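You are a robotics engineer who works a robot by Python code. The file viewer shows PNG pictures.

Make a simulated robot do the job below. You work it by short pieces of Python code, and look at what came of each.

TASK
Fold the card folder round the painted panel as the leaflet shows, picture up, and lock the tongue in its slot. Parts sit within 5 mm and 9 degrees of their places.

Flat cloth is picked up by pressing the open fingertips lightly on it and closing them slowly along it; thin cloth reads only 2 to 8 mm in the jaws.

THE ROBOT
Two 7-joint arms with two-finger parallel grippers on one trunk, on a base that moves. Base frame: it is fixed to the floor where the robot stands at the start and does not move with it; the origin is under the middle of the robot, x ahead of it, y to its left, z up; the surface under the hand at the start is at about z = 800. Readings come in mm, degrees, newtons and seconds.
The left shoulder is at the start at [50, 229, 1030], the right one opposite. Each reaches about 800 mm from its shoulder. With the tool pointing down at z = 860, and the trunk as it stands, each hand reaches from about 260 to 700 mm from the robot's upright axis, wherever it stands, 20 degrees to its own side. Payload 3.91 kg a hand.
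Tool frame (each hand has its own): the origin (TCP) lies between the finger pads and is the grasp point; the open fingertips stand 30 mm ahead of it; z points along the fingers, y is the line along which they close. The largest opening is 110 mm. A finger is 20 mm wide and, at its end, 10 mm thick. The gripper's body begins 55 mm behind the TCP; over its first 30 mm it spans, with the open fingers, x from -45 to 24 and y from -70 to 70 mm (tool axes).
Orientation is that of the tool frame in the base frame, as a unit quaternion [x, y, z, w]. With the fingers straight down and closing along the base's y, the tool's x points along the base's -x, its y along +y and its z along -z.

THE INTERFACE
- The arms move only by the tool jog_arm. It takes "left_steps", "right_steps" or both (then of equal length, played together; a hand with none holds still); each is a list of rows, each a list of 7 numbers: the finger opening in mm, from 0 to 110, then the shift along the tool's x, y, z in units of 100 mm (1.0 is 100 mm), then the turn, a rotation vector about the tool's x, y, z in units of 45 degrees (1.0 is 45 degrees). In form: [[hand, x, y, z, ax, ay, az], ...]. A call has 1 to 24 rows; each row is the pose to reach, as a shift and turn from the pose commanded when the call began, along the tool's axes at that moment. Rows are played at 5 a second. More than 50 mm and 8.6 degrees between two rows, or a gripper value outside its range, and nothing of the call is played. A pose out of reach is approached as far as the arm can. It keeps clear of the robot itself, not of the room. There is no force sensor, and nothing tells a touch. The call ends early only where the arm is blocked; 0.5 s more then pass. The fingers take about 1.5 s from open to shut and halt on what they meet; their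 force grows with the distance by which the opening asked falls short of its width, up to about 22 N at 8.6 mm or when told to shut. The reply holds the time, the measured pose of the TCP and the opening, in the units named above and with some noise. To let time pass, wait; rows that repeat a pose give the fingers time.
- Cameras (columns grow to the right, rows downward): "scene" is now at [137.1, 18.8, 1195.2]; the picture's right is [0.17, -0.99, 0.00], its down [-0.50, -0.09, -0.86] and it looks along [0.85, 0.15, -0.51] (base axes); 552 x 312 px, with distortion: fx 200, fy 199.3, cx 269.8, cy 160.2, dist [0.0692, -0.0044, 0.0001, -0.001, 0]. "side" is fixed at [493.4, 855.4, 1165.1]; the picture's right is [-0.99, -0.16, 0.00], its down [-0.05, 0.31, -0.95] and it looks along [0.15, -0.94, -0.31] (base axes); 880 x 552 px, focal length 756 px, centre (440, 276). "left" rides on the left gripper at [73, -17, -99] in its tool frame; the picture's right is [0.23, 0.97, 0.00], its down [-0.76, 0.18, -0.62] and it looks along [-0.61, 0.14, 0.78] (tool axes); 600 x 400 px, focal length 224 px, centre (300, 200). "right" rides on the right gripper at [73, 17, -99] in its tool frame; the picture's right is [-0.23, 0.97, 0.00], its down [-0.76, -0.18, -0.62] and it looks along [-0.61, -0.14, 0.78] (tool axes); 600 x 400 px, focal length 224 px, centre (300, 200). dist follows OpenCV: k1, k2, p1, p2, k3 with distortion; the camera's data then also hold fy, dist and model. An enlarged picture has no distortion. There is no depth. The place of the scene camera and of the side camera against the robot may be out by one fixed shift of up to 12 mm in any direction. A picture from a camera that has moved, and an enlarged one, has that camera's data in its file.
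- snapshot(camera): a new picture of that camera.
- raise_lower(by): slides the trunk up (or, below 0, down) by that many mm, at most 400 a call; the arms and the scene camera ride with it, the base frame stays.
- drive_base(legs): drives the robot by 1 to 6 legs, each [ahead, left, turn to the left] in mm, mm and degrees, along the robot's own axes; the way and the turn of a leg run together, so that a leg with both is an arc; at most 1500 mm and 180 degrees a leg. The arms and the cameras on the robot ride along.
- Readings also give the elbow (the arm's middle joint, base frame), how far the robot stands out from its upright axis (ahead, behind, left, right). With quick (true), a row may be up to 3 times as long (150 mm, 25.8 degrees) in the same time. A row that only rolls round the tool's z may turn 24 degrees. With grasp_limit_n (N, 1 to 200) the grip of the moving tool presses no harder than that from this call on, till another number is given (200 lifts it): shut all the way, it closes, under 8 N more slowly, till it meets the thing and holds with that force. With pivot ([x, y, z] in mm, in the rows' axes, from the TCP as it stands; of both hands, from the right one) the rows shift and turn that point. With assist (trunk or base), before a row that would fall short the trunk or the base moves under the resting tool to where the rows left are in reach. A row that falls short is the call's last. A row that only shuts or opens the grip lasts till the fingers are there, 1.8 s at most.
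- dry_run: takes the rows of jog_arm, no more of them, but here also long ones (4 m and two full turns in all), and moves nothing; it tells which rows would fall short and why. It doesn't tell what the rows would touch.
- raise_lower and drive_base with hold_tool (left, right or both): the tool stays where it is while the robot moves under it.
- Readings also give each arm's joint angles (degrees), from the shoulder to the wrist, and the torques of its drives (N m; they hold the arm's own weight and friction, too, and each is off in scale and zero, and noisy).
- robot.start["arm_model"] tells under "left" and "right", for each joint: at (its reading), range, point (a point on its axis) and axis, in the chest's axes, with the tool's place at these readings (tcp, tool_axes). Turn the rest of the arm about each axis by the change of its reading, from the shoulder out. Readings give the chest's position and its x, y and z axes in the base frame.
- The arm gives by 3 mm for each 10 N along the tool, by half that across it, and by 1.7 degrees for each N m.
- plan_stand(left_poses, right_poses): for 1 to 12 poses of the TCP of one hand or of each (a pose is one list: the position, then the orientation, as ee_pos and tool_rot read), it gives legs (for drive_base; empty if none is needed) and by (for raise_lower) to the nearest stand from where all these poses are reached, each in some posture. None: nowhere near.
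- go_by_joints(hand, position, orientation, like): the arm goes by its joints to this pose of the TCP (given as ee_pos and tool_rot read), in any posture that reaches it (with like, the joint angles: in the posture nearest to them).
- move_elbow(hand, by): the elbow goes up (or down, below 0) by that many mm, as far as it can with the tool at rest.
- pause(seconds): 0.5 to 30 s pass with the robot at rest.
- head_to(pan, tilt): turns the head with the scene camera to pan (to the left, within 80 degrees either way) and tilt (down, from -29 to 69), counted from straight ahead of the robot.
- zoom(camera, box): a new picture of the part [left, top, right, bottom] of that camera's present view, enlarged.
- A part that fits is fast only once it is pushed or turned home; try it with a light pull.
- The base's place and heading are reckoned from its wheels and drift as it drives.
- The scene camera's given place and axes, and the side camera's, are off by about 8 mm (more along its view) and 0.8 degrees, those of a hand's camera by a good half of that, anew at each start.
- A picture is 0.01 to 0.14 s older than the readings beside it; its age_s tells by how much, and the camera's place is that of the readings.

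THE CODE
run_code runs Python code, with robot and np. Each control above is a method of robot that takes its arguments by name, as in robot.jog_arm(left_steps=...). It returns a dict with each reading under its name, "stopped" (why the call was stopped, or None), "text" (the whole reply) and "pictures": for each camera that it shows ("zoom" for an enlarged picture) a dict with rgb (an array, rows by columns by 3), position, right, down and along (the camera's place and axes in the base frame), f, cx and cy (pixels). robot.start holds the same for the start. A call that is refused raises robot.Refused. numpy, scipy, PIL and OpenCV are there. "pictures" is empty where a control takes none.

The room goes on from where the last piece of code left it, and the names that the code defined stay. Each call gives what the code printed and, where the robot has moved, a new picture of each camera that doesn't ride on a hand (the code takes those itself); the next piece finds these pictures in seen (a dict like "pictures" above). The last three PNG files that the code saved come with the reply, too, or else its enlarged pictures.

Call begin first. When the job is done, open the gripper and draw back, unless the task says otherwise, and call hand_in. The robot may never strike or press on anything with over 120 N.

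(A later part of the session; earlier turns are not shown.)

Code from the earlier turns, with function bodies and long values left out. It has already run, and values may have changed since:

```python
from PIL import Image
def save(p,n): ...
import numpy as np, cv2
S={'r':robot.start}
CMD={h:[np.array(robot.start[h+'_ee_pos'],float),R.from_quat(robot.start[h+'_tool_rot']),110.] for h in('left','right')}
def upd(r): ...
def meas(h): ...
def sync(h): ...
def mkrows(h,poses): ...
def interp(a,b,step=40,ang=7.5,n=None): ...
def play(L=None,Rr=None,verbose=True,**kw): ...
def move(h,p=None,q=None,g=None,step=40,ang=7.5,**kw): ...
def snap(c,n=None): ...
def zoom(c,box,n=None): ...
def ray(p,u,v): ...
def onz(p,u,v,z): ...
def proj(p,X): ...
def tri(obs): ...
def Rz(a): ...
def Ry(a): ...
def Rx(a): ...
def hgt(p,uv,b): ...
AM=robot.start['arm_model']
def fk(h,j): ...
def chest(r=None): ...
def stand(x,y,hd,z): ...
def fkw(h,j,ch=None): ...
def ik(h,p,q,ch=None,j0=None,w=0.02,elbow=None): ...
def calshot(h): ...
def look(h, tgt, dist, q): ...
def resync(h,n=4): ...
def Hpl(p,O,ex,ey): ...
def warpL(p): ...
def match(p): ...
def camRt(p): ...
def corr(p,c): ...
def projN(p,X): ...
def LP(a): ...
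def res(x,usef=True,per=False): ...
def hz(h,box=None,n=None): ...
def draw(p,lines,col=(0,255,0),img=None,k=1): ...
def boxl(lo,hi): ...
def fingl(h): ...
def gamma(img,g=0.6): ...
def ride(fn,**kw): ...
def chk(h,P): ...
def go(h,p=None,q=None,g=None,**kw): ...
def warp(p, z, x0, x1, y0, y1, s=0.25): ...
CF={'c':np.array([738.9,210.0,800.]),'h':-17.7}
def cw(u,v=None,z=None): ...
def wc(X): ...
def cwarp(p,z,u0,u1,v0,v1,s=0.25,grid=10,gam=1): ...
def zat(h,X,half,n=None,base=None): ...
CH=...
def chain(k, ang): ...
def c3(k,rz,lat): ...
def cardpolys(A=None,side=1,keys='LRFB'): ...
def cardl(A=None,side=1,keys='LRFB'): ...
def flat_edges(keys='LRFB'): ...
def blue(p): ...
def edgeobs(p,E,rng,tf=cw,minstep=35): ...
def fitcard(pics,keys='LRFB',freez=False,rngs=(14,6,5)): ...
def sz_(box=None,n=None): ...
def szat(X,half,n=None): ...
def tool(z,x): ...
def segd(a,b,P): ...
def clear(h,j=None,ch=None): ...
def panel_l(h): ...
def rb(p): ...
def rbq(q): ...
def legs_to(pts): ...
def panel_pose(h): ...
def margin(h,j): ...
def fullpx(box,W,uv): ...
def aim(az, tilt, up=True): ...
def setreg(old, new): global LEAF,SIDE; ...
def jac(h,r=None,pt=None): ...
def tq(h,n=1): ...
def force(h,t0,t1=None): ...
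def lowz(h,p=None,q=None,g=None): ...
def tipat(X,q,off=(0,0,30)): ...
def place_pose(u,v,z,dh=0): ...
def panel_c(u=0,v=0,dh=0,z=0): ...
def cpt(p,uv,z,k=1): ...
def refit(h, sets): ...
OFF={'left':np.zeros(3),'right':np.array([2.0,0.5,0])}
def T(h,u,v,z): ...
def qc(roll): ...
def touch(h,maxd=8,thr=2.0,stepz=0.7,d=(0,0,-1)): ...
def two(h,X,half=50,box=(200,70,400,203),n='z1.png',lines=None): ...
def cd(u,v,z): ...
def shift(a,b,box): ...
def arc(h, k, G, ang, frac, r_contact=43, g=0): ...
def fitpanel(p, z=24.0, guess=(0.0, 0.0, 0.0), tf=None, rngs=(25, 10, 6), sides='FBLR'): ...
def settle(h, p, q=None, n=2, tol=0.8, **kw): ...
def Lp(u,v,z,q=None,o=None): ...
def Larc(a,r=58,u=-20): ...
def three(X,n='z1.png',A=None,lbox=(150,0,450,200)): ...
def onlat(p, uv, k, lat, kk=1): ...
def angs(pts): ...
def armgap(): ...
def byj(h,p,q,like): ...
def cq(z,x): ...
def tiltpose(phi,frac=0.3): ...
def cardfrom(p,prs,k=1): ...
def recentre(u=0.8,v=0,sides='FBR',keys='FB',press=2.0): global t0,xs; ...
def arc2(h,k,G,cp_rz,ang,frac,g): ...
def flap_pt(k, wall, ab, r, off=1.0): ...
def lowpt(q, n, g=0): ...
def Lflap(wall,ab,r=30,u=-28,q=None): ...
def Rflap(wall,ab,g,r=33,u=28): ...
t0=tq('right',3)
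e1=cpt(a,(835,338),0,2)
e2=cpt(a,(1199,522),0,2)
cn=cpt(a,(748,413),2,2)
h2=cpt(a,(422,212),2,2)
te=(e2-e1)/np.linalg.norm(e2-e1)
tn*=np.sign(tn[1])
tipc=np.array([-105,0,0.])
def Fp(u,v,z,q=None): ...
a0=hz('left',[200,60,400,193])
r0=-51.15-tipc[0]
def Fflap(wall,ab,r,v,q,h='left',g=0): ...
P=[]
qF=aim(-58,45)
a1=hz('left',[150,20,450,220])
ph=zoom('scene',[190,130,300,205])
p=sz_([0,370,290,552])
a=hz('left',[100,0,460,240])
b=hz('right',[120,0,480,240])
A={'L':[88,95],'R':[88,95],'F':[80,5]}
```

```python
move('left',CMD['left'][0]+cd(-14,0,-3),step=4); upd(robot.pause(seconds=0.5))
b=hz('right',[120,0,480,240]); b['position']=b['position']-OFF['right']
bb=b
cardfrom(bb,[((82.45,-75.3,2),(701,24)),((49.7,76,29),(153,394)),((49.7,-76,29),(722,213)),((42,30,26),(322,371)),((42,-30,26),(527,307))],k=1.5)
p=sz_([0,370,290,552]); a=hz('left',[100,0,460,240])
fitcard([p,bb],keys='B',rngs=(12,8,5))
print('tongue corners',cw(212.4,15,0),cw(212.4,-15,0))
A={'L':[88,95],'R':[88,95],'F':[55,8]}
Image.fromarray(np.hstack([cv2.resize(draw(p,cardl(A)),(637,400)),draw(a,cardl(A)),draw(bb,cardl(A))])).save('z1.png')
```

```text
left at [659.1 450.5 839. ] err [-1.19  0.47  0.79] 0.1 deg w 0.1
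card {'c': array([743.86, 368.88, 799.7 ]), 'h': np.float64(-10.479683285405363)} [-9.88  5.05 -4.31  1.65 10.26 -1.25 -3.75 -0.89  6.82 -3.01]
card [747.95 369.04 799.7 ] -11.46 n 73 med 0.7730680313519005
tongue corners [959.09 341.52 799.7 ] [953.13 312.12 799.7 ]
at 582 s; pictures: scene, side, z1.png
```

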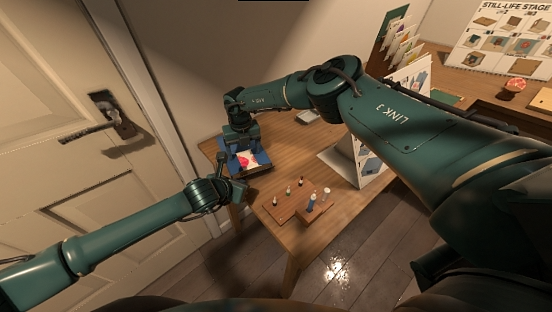

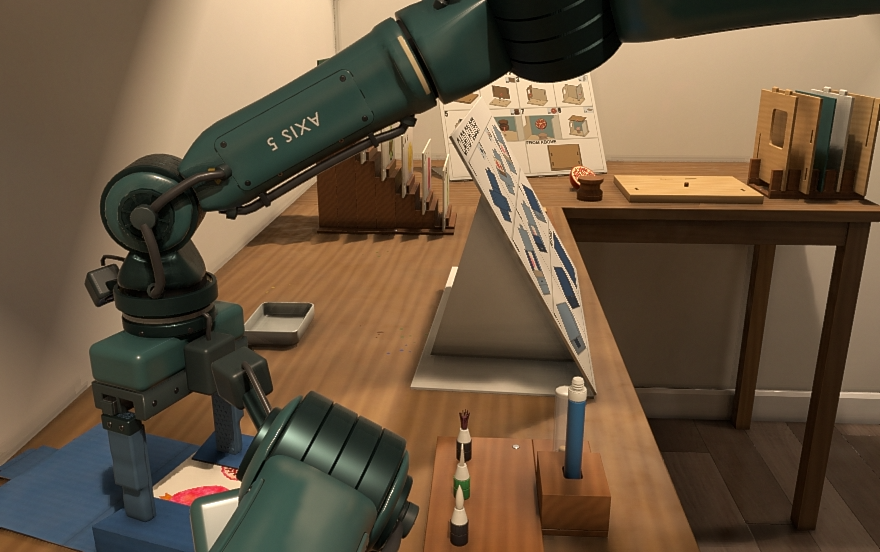

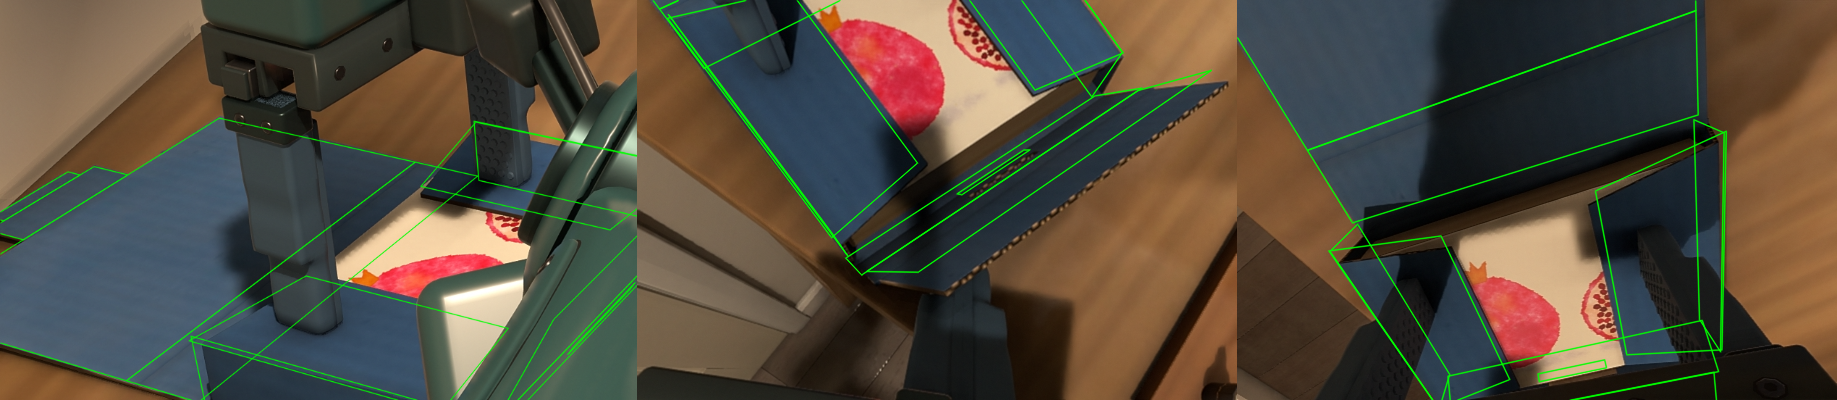

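```python
go('left',CMD['left'][0]+cd(-45,15,0),step=10); go('left',CMD['left'][0]+cd(0,25,70),step=20)
move('right',CMD['right'][0]+[0,0,-3]); print(force('right',t0,tq('right',2)))
move('right',CMD['right'][0]+[-17,5,0],step=3); move('right',CMD['right'][0]+[2.5,-1,0],step=3); print(force('right',t0,tq('right',2)))
go('left',T('left',-40,150,120),aim(-50,45)); upd(robot.pause(seconds=0.5))
CF['c']=CF['c']+[-14,4,0]
a=hz('left',[100,0,460,240]); p=sz_([0,370,290,552])
Image.fromarray(np.hstack([cv2.resize(draw(p,cardl(A)),(956,600)),draw(a,cardl({'L':[88,95],'R':[88,95],'F':[48,8]}),k=1.5)])).save('z1.png')
```

```text
left at [619.9 473.3 837.6] err [ 0.73 -0.38 -0.61] 0.1 deg w 0.1
   elbow [526.6, 882.9, 1018.7] j [49.7, 16.0, -88.5, 93.6, -159.8, 46.8, 45.3]
left at [624.1 497.3 908.5] err [-0.04 -0.88  0.29] 0.1 deg w 0.1
   elbow [548.6, 913.2, 1049.3] j [56.1, 22.2, -85.7, 105.8, -151.9, 54.2, 44.1]
right at [766.7 370.3 856.7] err [-0.51 -1.21  6.46] 0.4 deg w 87.8
[-1.54  0.45 12.49]
right at [752.7 375.6 856.8] err [ 2.49 -0.91  6.56] 0.8 deg w 87.8
right at [752.8 375.5 856.8] err [ 0.09 -0.01  6.56] 0.6 deg w 87.8
[ 0.6   0.05 11.3 ]
left at [739.9 526.3 920. ] err [1.34 2.3  0.3 ] 0.3 deg w 0.1
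   elbow [564.0, 917.8, 1080.8] j [62.0, 23.0, -82.2, 89.7, -140.4, 46.9, 36.1]
at 589 s; pictures: scene, side, z1.png
```

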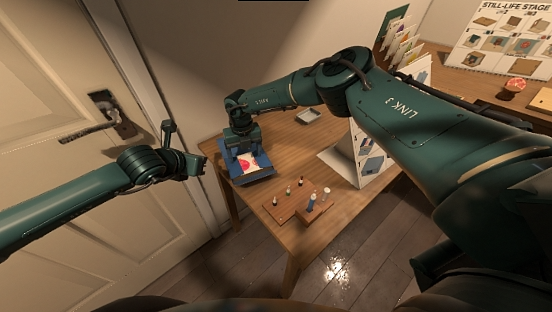

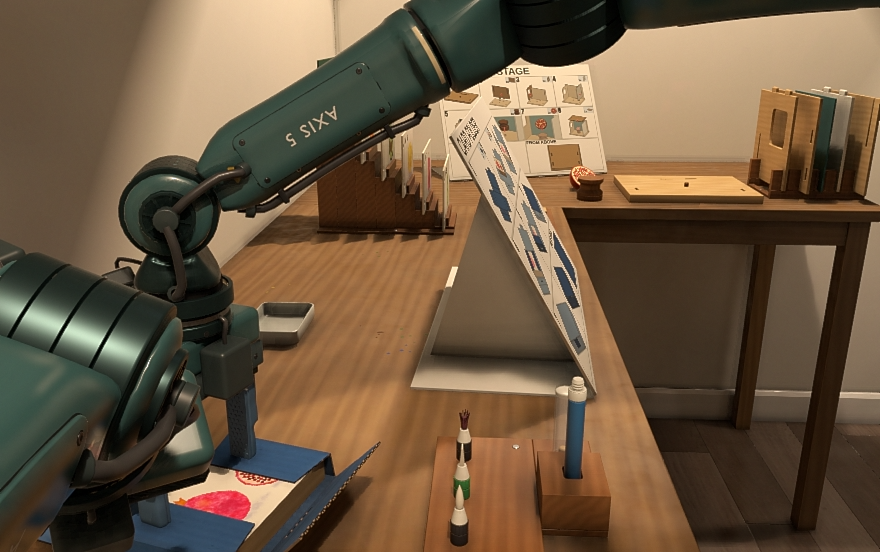

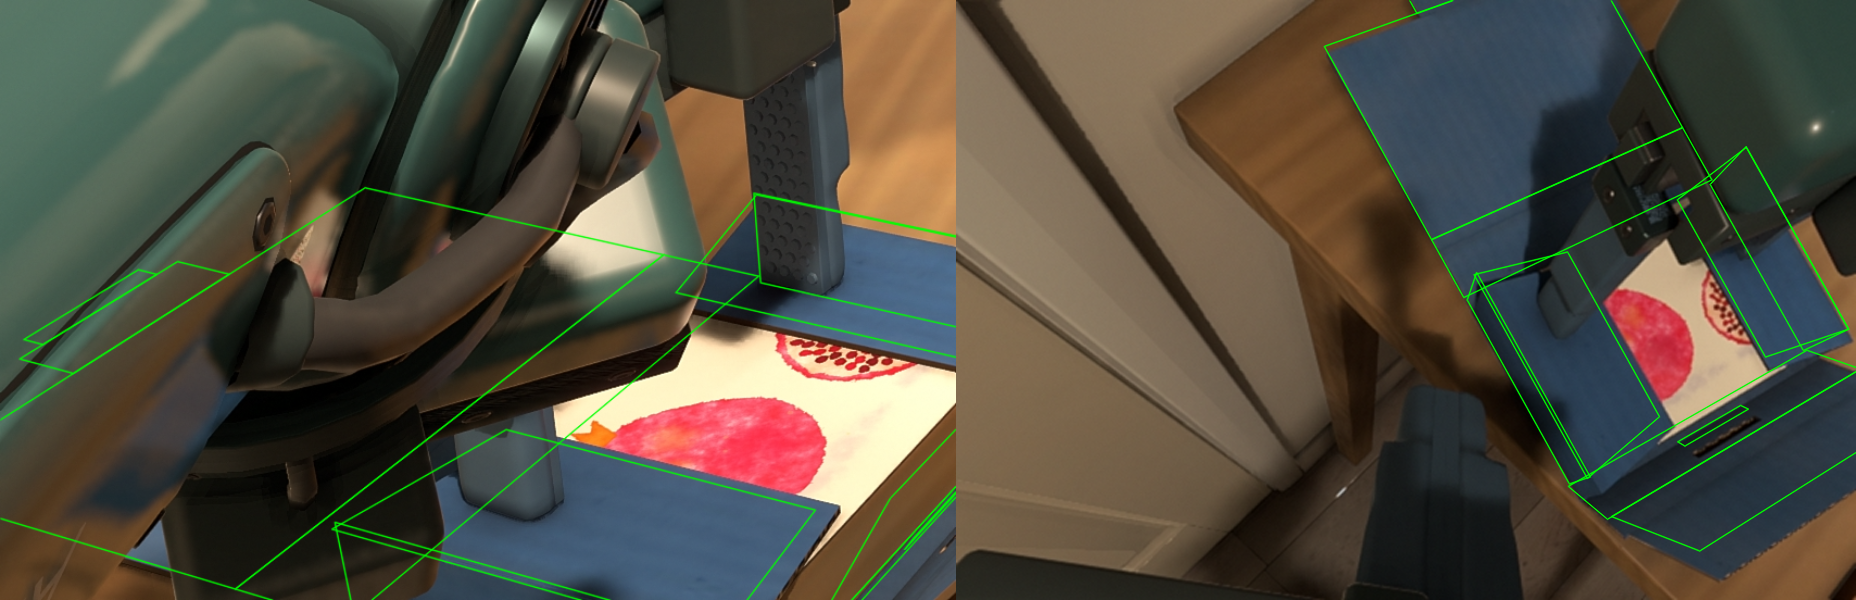

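```python
CF['c']=CF['c']+cd(-5,0,0); fitcard([a],keys='B',rngs=(10,6,5))
angs([np.array([51.15,1]),onlat(a,(1626-956,533),'F',-75.3,1.5),onlat(a,(1718-956,580),'F',-63.5,1.5)])
A={'L':[88,95],'R':[88,95],'F':[40,8]}
b=hz('right',[120,0,480,240]); b['position']=b['position']-OFF['right']
Image.fromarray(np.hstack([draw(a,cardl(A),k=1.5),draw(b,cardl(A),k=1.5)])).save('z1.png'); print(wc(meas('right')[0]-OFF['right']))
```

```text
card [730.53 372.35 799.7 ] -11.04 n 53 med 0.24522224956122535
pts [[51.2, 1.0], [74.2, 28.7], [102.5, 54.2]] abs [50.3 42. ] len [36.0, 38.1]
[20.01  4.24 57.1 ]
at 589 s; pictures: z1.png
```

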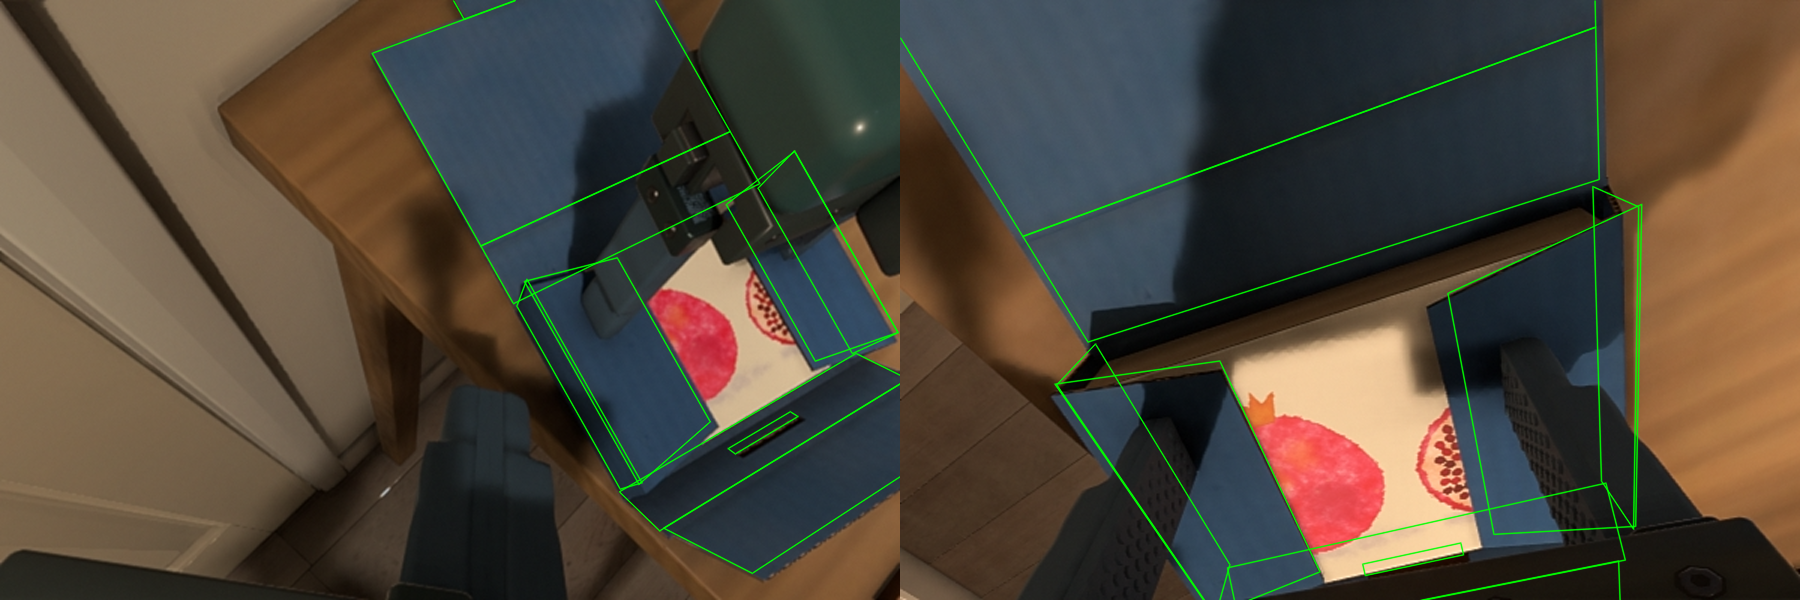

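```python
three(cw(0,0,20),A=A)
```

```text
at 589 s; pictures: z1.png
```

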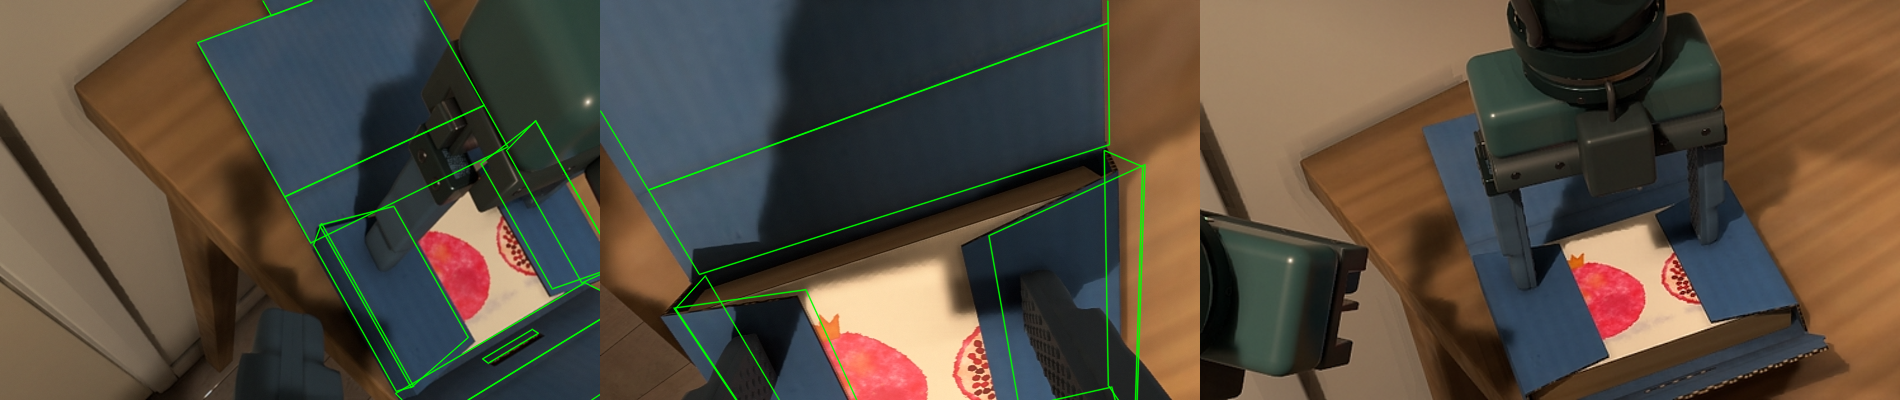

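```python
a=hz('left'); b=zoom('scene',[170,110,310,200]); c=szat(cw(0,0,20),110)
Image.fromarray(draw(a,cardl(A),k=2)).save('a.png'); save(b,'b.png'); Image.fromarray(draw(c,cardl(A))).save('c.png')
print(S['r']['text'][:2500])
```

```text
clock: 589.2
left_ee_pos: [739.7, 526.5, 920.1]
left_tool_rot: [0.836, -0.391, 0.348, 0.163]
left_gripper_width: 0.1
left_joint angles: [61.9, 23.0, -82.1, 89.8, -140.6, 47.0, 36.3]
left_joint torques: [13.22, -0.17, 6.32, 2.65, -0.37, -0.53, -0.03]
left_elbow: [564.0, 917.8, 1080.8]
right_ee_pos: [752.8, 375.5, 856.8]
right_tool_rot: [0.992, -0.128, 0.004, -0.002]
right_gripper_width: 87.8
right_joint angles: [86.6, 14.5, -125.1, 51.0, -68.1, 60.1, 36.5]
right_joint torques: [10.87, 0.9, 1.55, -0.75, 0.01, 0.11, -0.04]
right_elbow: [501.9, 293.9, 1189.7]
trunk travel left (down, up): [-436.0, 67.0]
robot x, y, heading: [202.2, 640.0, -9.8]
stands out: [687.0, 295.0, 395.0, 365.0]
chest position: [200.5, 641.5, 1216.3]
chest axes: [[0.985, -0.1728, 0.001], [0.1728, 0.985, -0.0003], [-0.0009, 0.0005, 1.0]]
head pan, tilt: [-25.0, 48.1]
at 589 s; pictures: a.png, b.png, c.png
```

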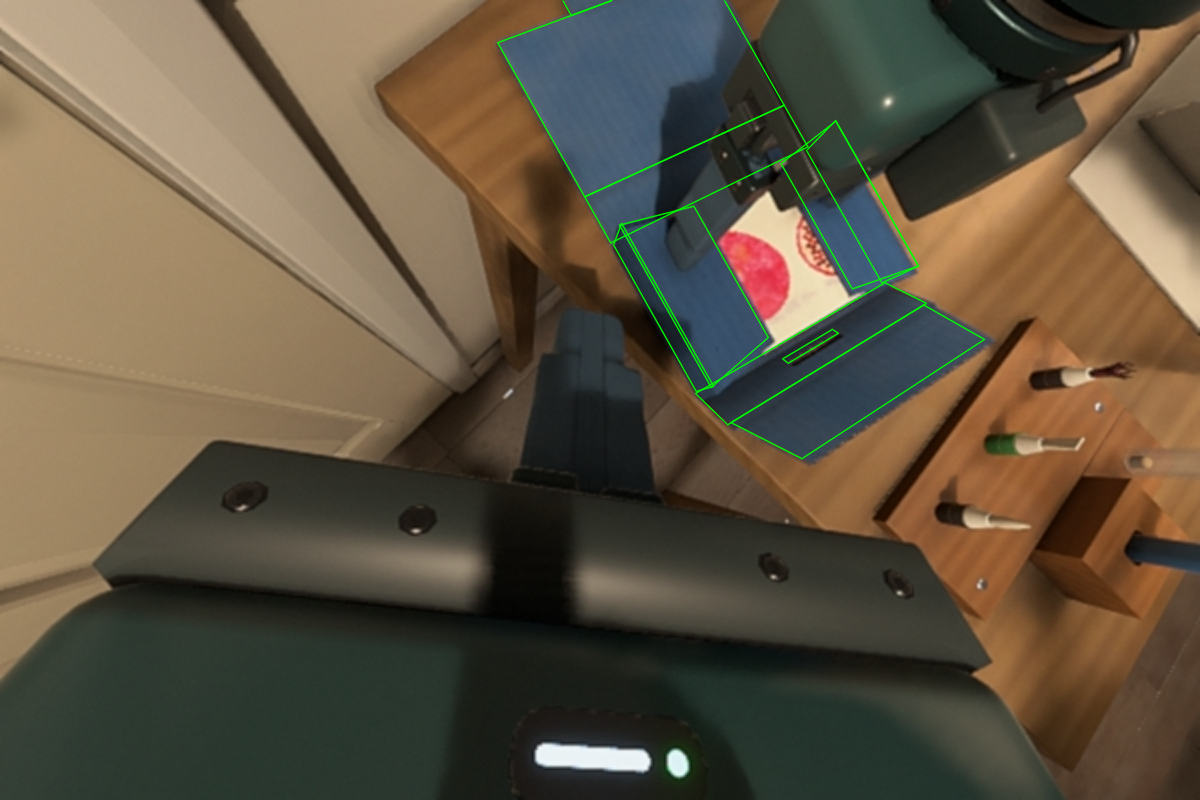

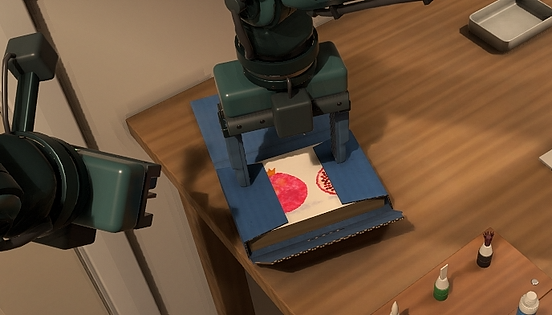

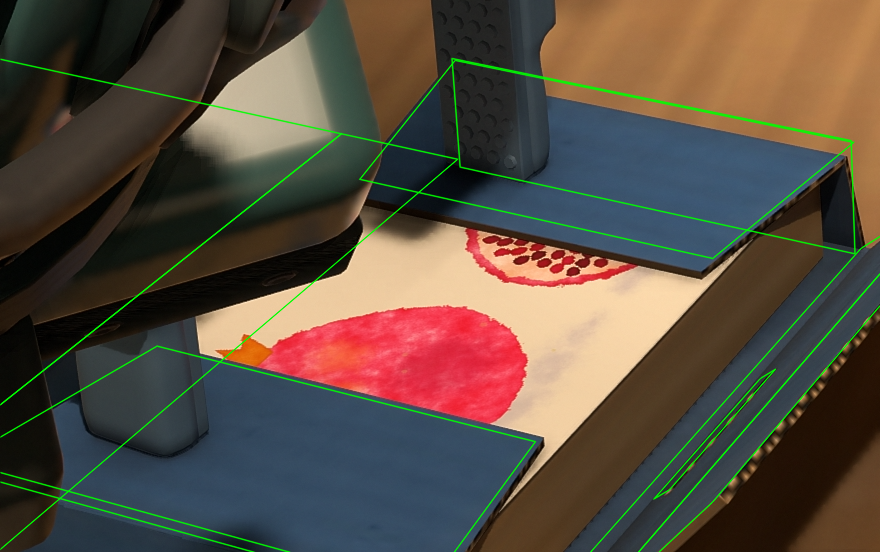

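```python
def boxpts(lo,hi,s=2.5):
    g=[np.linspace(a,b,max(2,int(round((b-a)/s))+1)) for a,b in zip(lo,hi)]
    P=np.stack(np.meshgrid(*g,indexing='ij'),-1).reshape(-1,3)
    m=np.zeros(len(P),bool)
    for i in range(3): m|=(P[:,i]==g[i][0])|(P[:,i]==g[i][-1])
    return P[m]
def hand_pts(h,g):
    w=g/2; out={}
    for nm,s_ in(('f+',1),('f-',-1)):
        out[nm]=np.vstack([boxpts([-10,w,2],[10,w+10,30],2),boxpts([-12,w,-55],[12,w+16,2],3)])*[1,s_,1]
    out['body']=boxpts([-45,-70,-120],[24,70,-55],6)
    out['cam']=boxpts([48,(-17 if h=='left' else 17)-25,-124],[98,(-17 if h=='left' else 17)+25,-74],8)
    return out
def leaves(A,keys='LRFB'):
    out={}
    for k in keys:
        segs=CH[k][2]; P,An=chain(k,A.get(k,[0]*len(segs))); e=np.array([*CH[k][0],0.]); l_=np.array([-e[1],e[0],0])
        for i,(l,w0,w1) in enumerate(segs):
            a=np.radians(An[i]); out[k+str(i)]=(e*P[i][0]+[0,0,P[i][1]],e*np.cos(a)+[0,0,np.sin(a)],l_,-e*np.sin(a)+[0,0,np.cos(a)],l,w0,w1)
    return out
def gaps(h,p,q,g,A,keys='LRFB',lim=12):
    H=hand_pts(h,g); res={}
    for nm,P in H.items():
        X=Rz(-CF['h']).apply(q.apply(P)+p-OFF[h]-CF['c'])
        for ln,(o,e,l_,n,l,w0,w1) in leaves(A,keys).items():
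            D=X-o; r=D@e; s=D@l_; t=D@n; w=w0+(w1-w0)*np.clip(r/l,0,1)
            d=np.sqrt(np.maximum(0,np.maximum(-r,r-l))**2+np.maximum(0,abs(s)-w)**2+t**2)-1; i=d.argmin()
            if d[i]<lim: res[nm+':'+ln]=(round(float(d[i]),1),'r%.0f'%r[i],'s%.0f'%s[i],'t%.0f'%t[i])
        if X[:,2].min()<lim: res[nm+':table']=round(float(X[:,2].min()),1)
    return res
def handgap(pl,ql,gl,pr,qr,gr):
    from scipy.spatial import cKDTree
    L=hand_pts('left',gl); Rr=hand_pts('right',gr); best=(1e9,)
    for a_,P in L.items():
        t=cKDTree(ql.apply(P)+pl-OFF['left'])
        for b_,Q in Rr.items():
            d=t.query(qr.apply(Q)+pr-OFF['right'])[0].min()
            if d<best[0]: best=(round(d,1),a_,b_)
    return best
qF=aim(-52,38)
for wall,ab,r in[(45,50,30),(55,68,22),(68,82,16),(80,95,12),(91,106,10),(91,125,16),(91,150,22),(91,180,25)]:
    p=Fflap(wall,ab,r,38,qF); Aa=dict(A); Aa['F']=[wall,ab-wall]
    print(wall,ab,wc(p+qF.apply([0,0,30])).round(),gaps('left',p,qF,0,Aa,'F',4),handgap(p,qF,0,*meas('right'),88))
    j,er,_=ik('left',p,qF); print('    ',j.round(),round(er,1))
```

```text
45 50 [-103.   36.   38.] {'f+:F1': (2.5, 'r41', 's-34', 't-3'), 'f-:F1': (-1.0, 'r34', 's-38', 't-0')} (np.float64(42.9), 'cam', 'body')
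     [  55.    7.  -88.   88. -152.   59.   48.] 0.0
55 68 [-88.  36.  39.] {'f-:F1': (-0.9, 'r24', 's-39', 't0')} (np.float64(28.3), 'cam', 'body')
     [  56.    7.  -87.   85. -150.   57.   46.] 0.0
68 82 [-76.  36.  38.] {'f-:F1': (-0.7, 'r16', 's-38', 't0')} (np.float64(16.7), 'cam', 'body')
     [  57.    6.  -88.   83. -148.   55.   45.] 0.0
80 95 [-67.  36.  36.] {'f-:F1': (-0.8, 'r13', 's-38', 't0')} (np.float64(7.4), 'cam', 'body')
     [  58.    5.  -88.   80. -147.   54.   43.] 0.0
91 106 [-60.  36.  34.] {'f-:F1': (-1.0, 'r11', 's-38', 't0')} (np.float64(0.9), 'cam', 'body')
     [  58.    5.  -88.   78. -146.   53.   42.] 0.0
91 125 [-52.  34.  40.] {'f-:F0': (3.1, 'r33', 's-47', 't-1'), 'f-:F1': (-0.7, 'r20', 's-37', 't-0')} (np.float64(3.1), 'cam', 'body')
     [  59.    4.  -88.   77. -144.   52.   42.] 0.0
91 150 [-33.  27.  47.] {'f+:F1': (2.7, 'r15', 's-33', 't-4'), 'f-:F1': (-0.6, 'r21', 's-40', 't-0')} (np.float64(2.2), 'cam', 'body')
     [  62.    2.  -89.   72. -140.   50.   39.] 0.0
91 180 [-20.  33.  36.] {'f+:F1': (-0.6, 'r24', 's-39', 't-0'), 'f-:F1': (-0.6, 'r31', 's-46', 't-0')} (np.float64(1.3), 'cam', 'body')
     [  60.    2.  -86.   68. -140.   48.   35.] 0.0
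at 589 s; pictures: none, as the robot has not moved
```

```python
pr,qr=meas('right')
for az,tilt,roll in[(-58,45,0),(-52,50,0),(-45,50,0),(-58,52,0),(-45,45,30),(-45,45,-30),(-52,50,-25),(-52,50,25),(-35,45,0),(-35,50,0),(-40,45,60),(-40,45,-60)]:
    q=aim(az,tilt)*Rz(roll); out=[]
    for wall,ab,r in[(50,60,25),(91,106,10),(91,140,14),(91,180,16)]:
        p=Fflap(wall,ab,r,38,q); j,er,_=ik('left',p,q); out.append((handgap(p,q,0,pr,qr,88),j[4:].round().tolist(),round(er)))
    print(az,tilt,roll,[(float(o[0][0]),o[0][1],o[1],o[2]) for o in out])
print(AM['left']['range'])
```

```text
-58 45 0 [(44.3, 'cam', [-155.0, 48.0, 43.0], 0), (10.4, 'cam', [-150.0, 43.0, 38.0], 0), (3.0, 'cam', [-146.0, 42.0, 37.0], 0), (3.4, 'cam', [-144.0, 39.0, 34.0], 0)]
-52 50 0 [(57.0, 'cam', [-162.0, 44.0, 79.0], 13), (22.7, 'cam', [-162.0, 41.0, 66.0], 4), (11.4, 'cam', [-161.0, 44.0, 46.0], 0), (2.5, 'cam', [-160.0, 41.0, 44.0], 0)]
-45 50 0 [(61.9, 'cam', [-162.0, 44.0, 128.0], 6), (27.7, 'cam', [-162.0, 41.0, 112.0], 3), (14.7, 'cam', [-162.0, 45.0, 81.0], 0), (3.6, 'cam', [-162.0, 42.0, 80.0], 0)]
-58 52 0 [(56.2, 'cam', [-162.0, 44.0, 31.0], 7), (21.8, 'cam', [-160.0, 38.0, 40.0], 0), (10.5, 'cam', [-157.0, 37.0, 39.0], 0), (3.1, 'cam', [-154.0, 35.0, 36.0], 0)]
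-45 45 30 [(62.9, 'body', [-162.0, 55.0, 41.0], 0), (27.8, 'body', [-159.0, 51.0, 33.0], 0), (14.1, 'body', [-157.0, 50.0, 31.0], 0), (6.4, 'body', [-155.0, 47.0, 28.0], 0)]
-45 45 -30 [(53.4, 'cam', [-162.0, 56.0, 99.0], 0), (20.3, 'cam', [-162.0, 54.0, 85.0], 0), (7.0, 'cam', [-162.0, 54.0, 78.0], 0), (0.9, 'cam', [-162.0, 53.0, 73.0], 0)]
-52 50 -25 [(56.6, 'cam', [-162.0, 44.0, 105.0], 12), (25.5, 'cam', [-162.0, 41.0, 93.0], 3), (9.9, 'cam', [-162.0, 45.0, 64.0], 0), (2.5, 'cam', [-161.0, 44.0, 61.0], 0)]
-52 50 25 [(64.7, 'body', [-162.0, 44.0, 50.0], 14), (29.6, 'body', [-162.0, 41.0, 42.0], 1), (18.8, 'body', [-161.0, 42.0, 30.0], 0), (14.8, 'body', [-158.0, 39.0, 28.0], 0)]
-35 45 0 [(57.6, 'cam', [-162.0, 63.0, 85.0], 0), (23.5, 'cam', [-162.0, 59.0, 77.0], 0), (11.4, 'cam', [-162.0, 59.0, 70.0], 0), (2.8, 'cam', [-162.0, 56.0, 68.0], 0)]
-35 50 0 [(68.7, 'cam', [-162.0, 59.0, 107.0], 0), (34.6, 'cam', [-162.0, 54.0, 101.0], 0), (19.6, 'cam', [-162.0, 54.0, 91.0], 0), (8.0, 'cam', [-162.0, 51.0, 91.0], 0)]
-40 45 60 [(66.9, 'body', [-162.0, 58.0, 20.0], 0), (33.0, 'body', [-158.0, 53.0, 16.0], 0), (19.0, 'body', [-156.0, 52.0, 14.0], 0), (5.6, 'body', [-155.0, 50.0, 11.0], 0)]
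-40 45 -60 [(79.3, 'cam', [-162.0, 59.0, 140.0], 0), (47.8, 'body', [-162.0, 55.0, 128.0], 0), (33.5, 'body', [-162.0, 56.0, 121.0], 0), (16.1, 'body', [-162.0, 54.0, 116.0], 0)]
[[-66.0, 170.0], [-23.0, 147.0], [-147.0, 147.0], [2.0, 144.0], [-164.0, 164.0], [-115.0, 115.0], [-172.0, 172.0]]
at 589 s; pictures: none, as the robot has not moved
```

```python
qF=aim(-53,47)*Rz(27)
for wall,ab,r in[(45,50,30),(55,68,22),(68,82,16),(80,95,12),(91,106,10),(91,125,12),(91,150,14),(91,180,16)]:
    p=Fflap(wall,ab,r,38,qF); Aa=dict(A); Aa['F']=[wall,ab-wall]
    j,er,_=ik('left',p,qF)
    print(wall,ab,wc(p+qF.apply([0,0,30])).round(),gaps('left',p,qF,0,Aa,'F',3),handgap(p,qF,0,*meas('right'),88),j.round(),round(er,1))
go('left',tipat(cw(-125,120,85),qF),qF)
go('left',tipat(cw(-122,38,34),qF),qF,step=25)
print(gaps('left',*meas('left'),0,A))
a,b,ph=three(cw(0,0,0),A=A,lbox=[150,50,450,250])
```

```text
45 50 [-100.   41.   35.] {'f-:F1': (-0.6, 'r30', 's-38', 't0')} (np.float64(67.1), 'body', 'body') [  68.    9. -109.   91. -162.   45.   48.] 1.0
55 68 [-86.  40.  36.] {'f-:F1': (-0.8, 'r24', 's-39', 't-0')} (np.float64(53.2), 'body', 'body') [  57.   11.  -94.   89. -161.   47.   30.] 0.0
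68 82 [-74.  40.  35.] {'f-:F1': (-0.9, 'r17', 's-37', 't0')} (np.float64(42.3), 'body', 'body') [  58.   10.  -94.   86. -160.   46.   29.] 0.0
80 95 [-65.  37.  35.] {'f-:F0': (2.4, 'r32', 's-49', 't-1'), 'f-:F1': (-0.9, 'r16', 's-34', 't-0')} (np.float64(32.8), 'body', 'body') [  60.    9.  -95.   84. -158.   44.   29.] 0.0
91 106 [-56.  32.  38.] {'f-:F1': (-0.7, 'r5', 's-44', 't-0')} (np.float64(23.1), 'body', 'body') [  59.    8.  -94.   81. -157.   43.   27.] 0.0
91 125 [-51.  28.  43.] {'f-:F1': (-0.7, 'r12', 's-40', 't-0')} (np.float64(16.4), 'body', 'body') [  60.    7.  -94.   80. -155.   43.   27.] 0.0
91 150 [-43.  29.  42.] {'f+:F0': (1.9, 'r31', 's-32', 't-2'), 'f+:F1': (0.6, 'r8', 's-36', 't-2'), 'f-:F1': (-0.6, 'r17', 's-41', 't-0')} (np.float64(10.5), 'body', 'body') [  60.    6.  -93.   78. -154.   42.   25.] 0.0
91 180 [-26.  35.  40.] {'f+:F1': (-1.0, 'r15', 's-38', 't-0'), 'f-:F1': (2.3, 'r23', 's-43', 't-3')} (np.float64(7.8), 'body', 'body') [  60.    6.  -92.   75. -151.   40.   21.] 0.0
left at [618.5 533.  903.4] err [ 0.88  1.41 -1.76] 0.7 deg w 0.1
   elbow [548.3, 941.7, 1074.1] j [58.2, 27.7, -93.2, 111.4, -162.3, 53.2, 31.9]
Traceback (most recent call last):
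  File "code107", line 8, in <module>
    go('left',tipat(cw(-122,38,34),qF),qF,step=25)
    ~~^^^^^^^^^^^^^^^^^^^^^^^^^^^^^^^^^^^^^^^^^^^^
  File "code21", line 17, in go
    if 'every row' not in tx: raise RuntimeError(tx)
                              ^^^^^^^^^^^^^^^^^^^^^^
RuntimeError: left hand would fall short: row 1 (row 1: joint 5 at its end (1 is at the shoulder); short by 55.0 mm and 0.0 degrees; another posture of the arm reaches the last pose; with assist the robot looks for a place from which the rows are in reach)
at 590 s; pictures: scene, side
```

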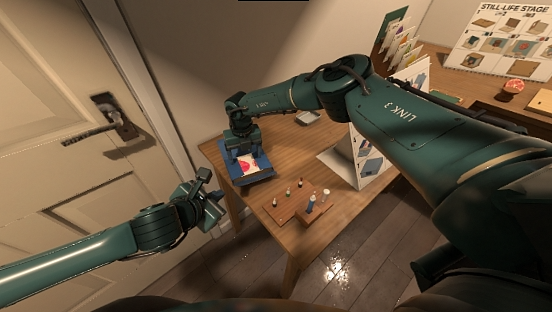

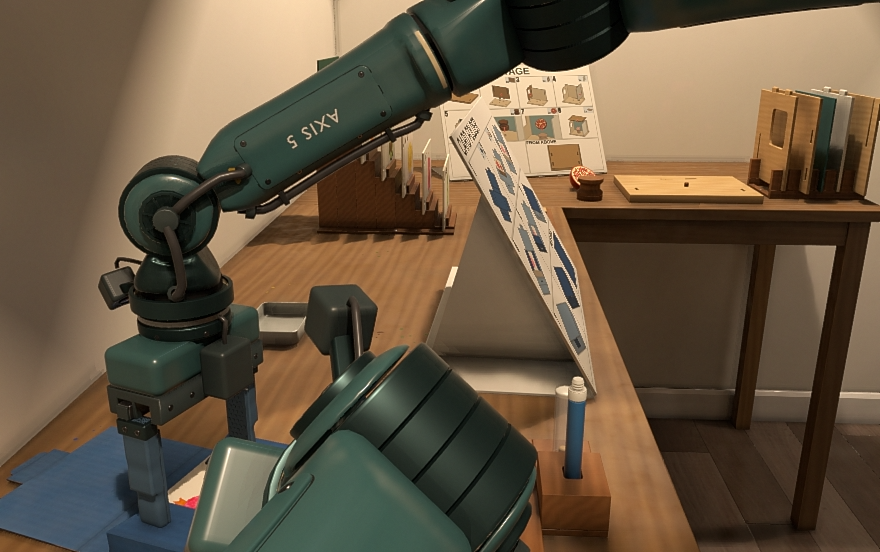

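```python
def hand_pts(h,g):
    w=g/2; out={}
    for nm,s_ in(('f+',1),('f-',-1)):
        out[nm]=np.vstack([boxpts([-10,w,2],[10,w+10,30],2),boxpts([-12,w,-55],[12,w+16,2],3)])*[1,s_,1]
    out['body']=np.vstack([boxpts([-25,-70,-120],[25,70,-55],6),boxpts([-47,-25,-125],[-25,25,-60],6)])
    out['cam']=boxpts([48,(-17 if h=='left' else 17)-25,-124],[98,(-17 if h=='left' else 17)+25,-74],8)
    return out
pr,qr=meas('right')
for az,tilt,roll in[(-60,45,30),(-58,42,35),(-55,40,40),(-64,47,30),(-50,38,45),(-60,42,45)]:
    q=aim(az,tilt)*Rz(roll); out=[]
    j,er,_=ik('left',tipat(cw(-122,38,34),q),q,w=0.05); print(az,tilt,roll,j.round(),round(er))
    for wall,ab,r in[(50,60,25),(91,106,10),(91,140,14),(91,180,16)]:
        p=Fflap(wall,ab,r,38,q); j,er,_=ik('left',p,q); out.append((handgap(p,q,0,pr,qr,88),j[4:].round().tolist(),round(er)))
    print('   ',[(float(o[0][0]),o[0][1],o[1],o[2]) for o in out])
```

```text
-60 45 30 [  58.   12.  -98.   93. -158.   45.   24.] 0
    [(68.3, 'body', [-153.0, 41.0, 20.0], 0), (32.8, 'body', [-146.0, 37.0, 15.0], 0), (23.7, 'body', [-144.0, 36.0, 13.0], 0), (5.8, 'body', [-138.0, 33.0, 8.0], 0)]
-58 42 35 [  60.   10.  -99.   92. -154.   49.   20.] 0
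    [(64.2, 'body', [-149.0, 45.0, 16.0], 0), (32.4, 'body', [-143.0, 41.0, 10.0], 0), (23.2, 'body', [-141.0, 40.0, 8.0], 0), (2.6, 'body', [-136.0, 37.0, 2.0], 0)]
-55 40 40 [  61.    9.  -99.   92. -153.   52.   18.] 0
    [(60.0, 'body', [-148.0, 48.0, 14.0], 0), (30.6, 'body', [-142.0, 44.0, 7.0], 0), (23.9, 'body', [-141.0, 44.0, 5.0], 0), (3.4, 'body', [-137.0, 41.0, 1.0], 0)]
-64 47 30 [  59.   14.  -99.   93. -158.   40.   22.] 0
    [(67.1, 'body', [-152.0, 35.0, 18.0], 0), (32.2, 'body', [-144.0, 31.0, 12.0], 0), (23.3, 'body', [-141.0, 30.0, 11.0], 0), (6.4, 'body', [-135.0, 27.0, 5.0], 0)]
-50 38 45 [  62.    7.  -99.   91. -152.   57.   18.] 0
    [(57.0, 'body', [-148.0, 53.0, 13.0], 0), (25.6, 'body', [-143.0, 49.0, 7.0], 0), (20.9, 'body', [-142.0, 48.0, 5.0], 0), (4.3, 'body', [-139.0, 46.0, 1.0], 0)]
-60 42 45 [  64.   10. -103.   92. -152.   45.   12.] 0
    [(56.9, 'body', [-147.0, 41.0, 7.0], 0), (27.5, 'body', [-140.0, 38.0, 0.0], 0), (23.9, 'body', [-138.0, 37.0, -2.0], 0), (4.5, 'body', [-133.0, 35.0, -8.0], 0)]
at 590 s; pictures: none, as the robot has not moved
```

```python
qF=aim(-60,45)*Rz(30)
byj('left',tipat(cw(-125,110,85),qF),qF,[60,18,-92,100,-148,45,15])
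go('left',tipat(cw(-122,38,34),qF),qF,step=25)
print(gaps('left',*meas('left'),0,A))
a,b,ph=three(cw(0,0,0),A=A,lbox=[150,50,450,250])
```

```text
[-0.81  0.97 -1.11] [52.4, 26.9, -83.4, 109.0, -151.6, 52.3, 9.2]
left at [608.4 452.8 854.4] err [ 0.94  1.42 -0.51] 0.3 deg w 0.1
   elbow [522.3, 868.4, 1015.2] j [47.6, 13.0, -85.1, 93.1, -158.8, 49.1, 10.4]
{}
at 592 s; pictures: scene, side, z1.png
```

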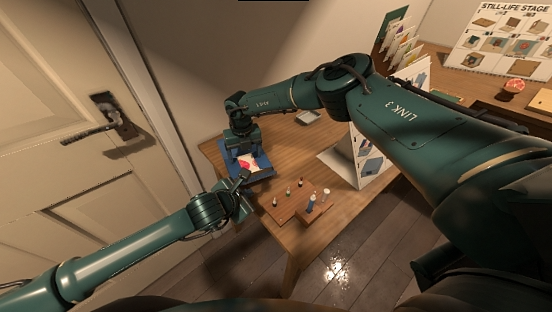

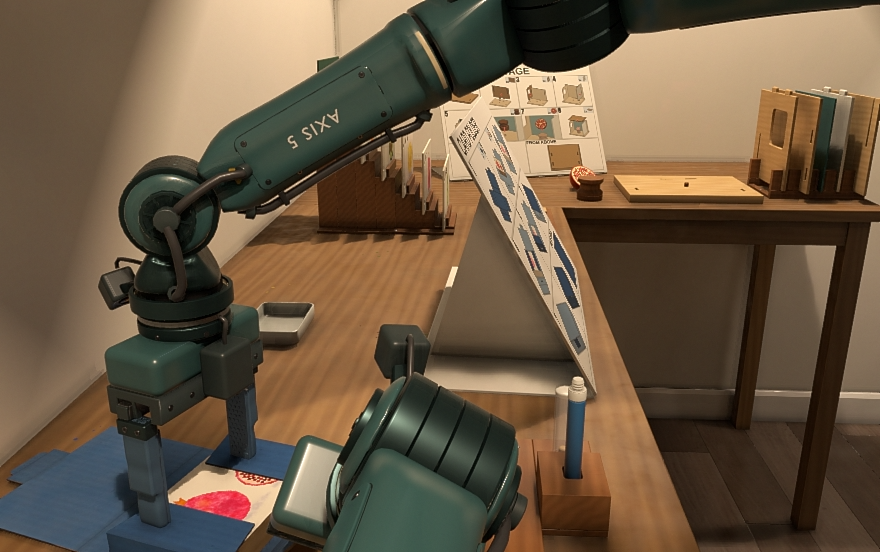

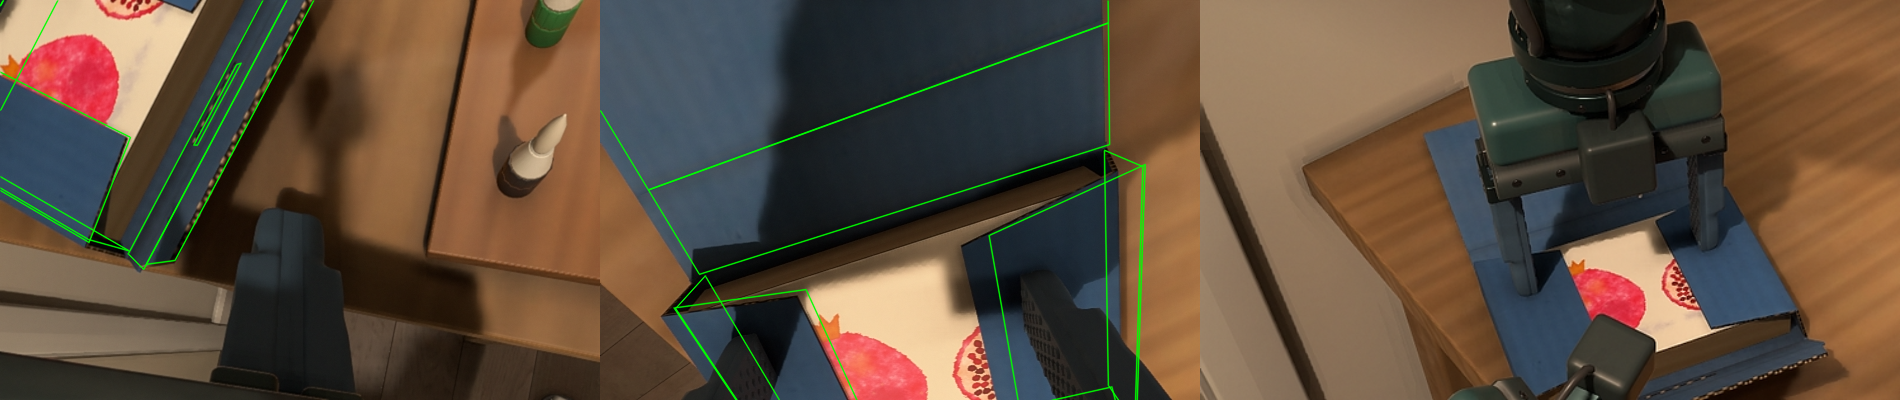

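```python
tl0=tq('left',3)
P=[]
for wall,ab,r in[(42,48,28),(48,58,24),(55,68,20),(62,76,18),(68,83,16),(75,91,14),(82,99,13)]:
    p=Fflap(wall,ab,r,38,qF); w=wc(p+qF.apply([0,0,30])); p=p+cd(0,38-w[1],0)
    P.append((p,qF,0)); print(wc(p+qF.apply([0,0,30])).round(1))
print(chk('left',P))
play(P)
print(force('left',tl0), force('right',t0), wc(meas('right')[0]-OFF['right']))
A['F']=[82,17]
a,b,ph=three(cw(0,0,0),A=A,lbox=[150,50,450,250])
```

```text
[-100.2   38.    31.7]
[-92.2  38.   33.6]
[-84.4  38.   34.4]
[-78.4  38.   36. ]
[-73.3  38.   37.2]
[-67.4  38.   39.1]
[-62.4  38.   41.5]
every row is in reach
left at [668.2 440.8 862.7] err [2.2  0.84 0.27] 0.3 deg w 0.1
[-3.75  1.71 -0.74] [ 0.49 -0.48 11.83] [19.99  4.34 57.1 ]
at 595 s; pictures: scene, side, z1.png
```

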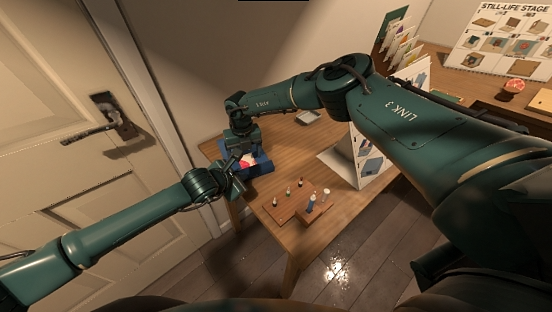

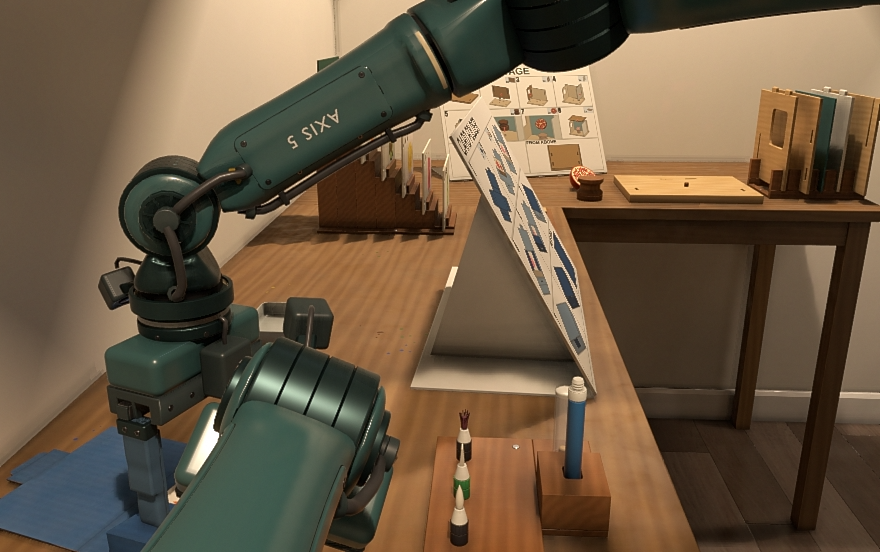

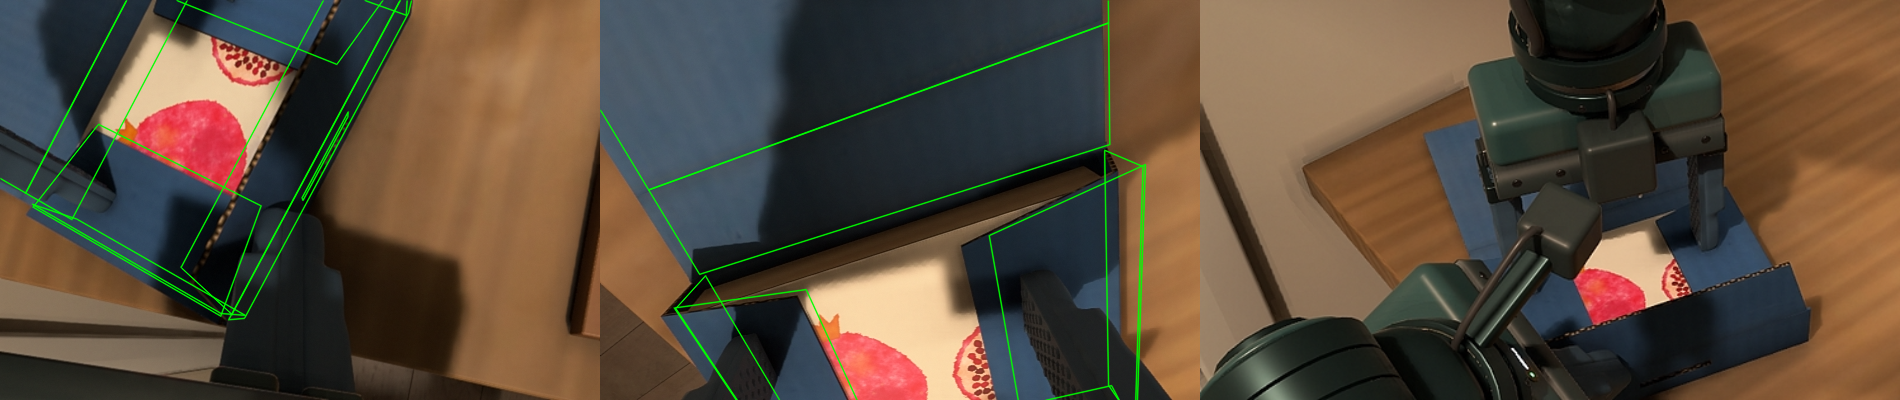

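```python
def Fpath(seq,q,v):
    P=[]
    for wall,ab,r in seq:
        p=Fflap(wall,ab,r,v,q); w=wc(p+q.apply([0,0,30])); p=p+cd(0,v-w[1],0)
        P.append((p,q,0)); Aa=dict(A); Aa['F']=[wall,ab-wall]
        print(wall,ab,wc(p+q.apply([0,0,30])).round(1),gaps('left',p,q,0,Aa,'F',0.5),handgap(p,q,0,*meas('right'),88))
    return P
P=Fpath([(87,108,13),(90,117,13),(91,126,13),(91,135,13)],qF,38)
P2=Fpath([(91,144,13),(91,153,13),(91,162,13),(91,171,13),(91,180,13)],qF,38)
print(chk('left',P+P2))
play(P)
print(force('left',tl0), force('right',t0), wc(meas('right')[0]-OFF['right']))
A['F']=[91,44]
a,b,ph=three(cw(0,0,0),A=A,lbox=[150,50,450,250])
```

```text
87 108 [-57.7  38.   43.4] {'f-:F1': (-0.9, 'r12', 's-49', 't-0')} (np.float64(34.8), 'body', 'body')
90 117 [-54.1  38.   43.7] {'f-:F1': (-0.9, 'r13', 's-49', 't-0')} (np.float64(31.3), 'body', 'body')
91 126 [-51.6  38.   43. ] {'f-:F1': (-0.8, 'r13', 's-49', 't-0')} (np.float64(28.9), 'body', 'body')
91 135 [-49.8  38.   42. ] {'f-:F1': (-0.8, 'r14', 's-49', 't-0')} (np.float64(27.2), 'body', 'body')
91 144 [-47.7  38.   41. ] {'f-:F1': (-0.7, 'r14', 's-49', 't-0')} (np.float64(25.2), 'body', 'body')
91 153 [-43.3  38.   40.8] {'f+:F1': (0.2, 'r9', 's-46', 't-1'), 'f-:F1': (-0.6, 'r18', 's-49', 't-0')} (np.float64(21.2), 'body', 'body')
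91 162 [-35.6  38.   41.7] {'f+:F1': (-0.6, 'r6', 's-43', 't-0'), 'f-:F1': (-0.0, 'r16', 's-46', 't-1')} (np.float64(14.7), 'body', 'body')
91 171 [-31.   38.   41.2] {'f+:F1': (-0.8, 'r11', 's-43', 't-0')} (np.float64(11.5), 'body', 'body')
91 180 [-29.7  38.   39.4] {'f+:F1': (-1.0, 'r12', 's-43', 't-0')} (np.float64(11.0), 'body', 'body')
every row is in reach
left at [675.5 440.  862.5] err [-2.8   2.44 -0.42] 0.5 deg w 0.1
[-9.51  4.19  0.46] [ 4.07 -1.18 10.15] [22.24  2.23 56.7 ]
at 597 s; pictures: scene, side, z1.png
```

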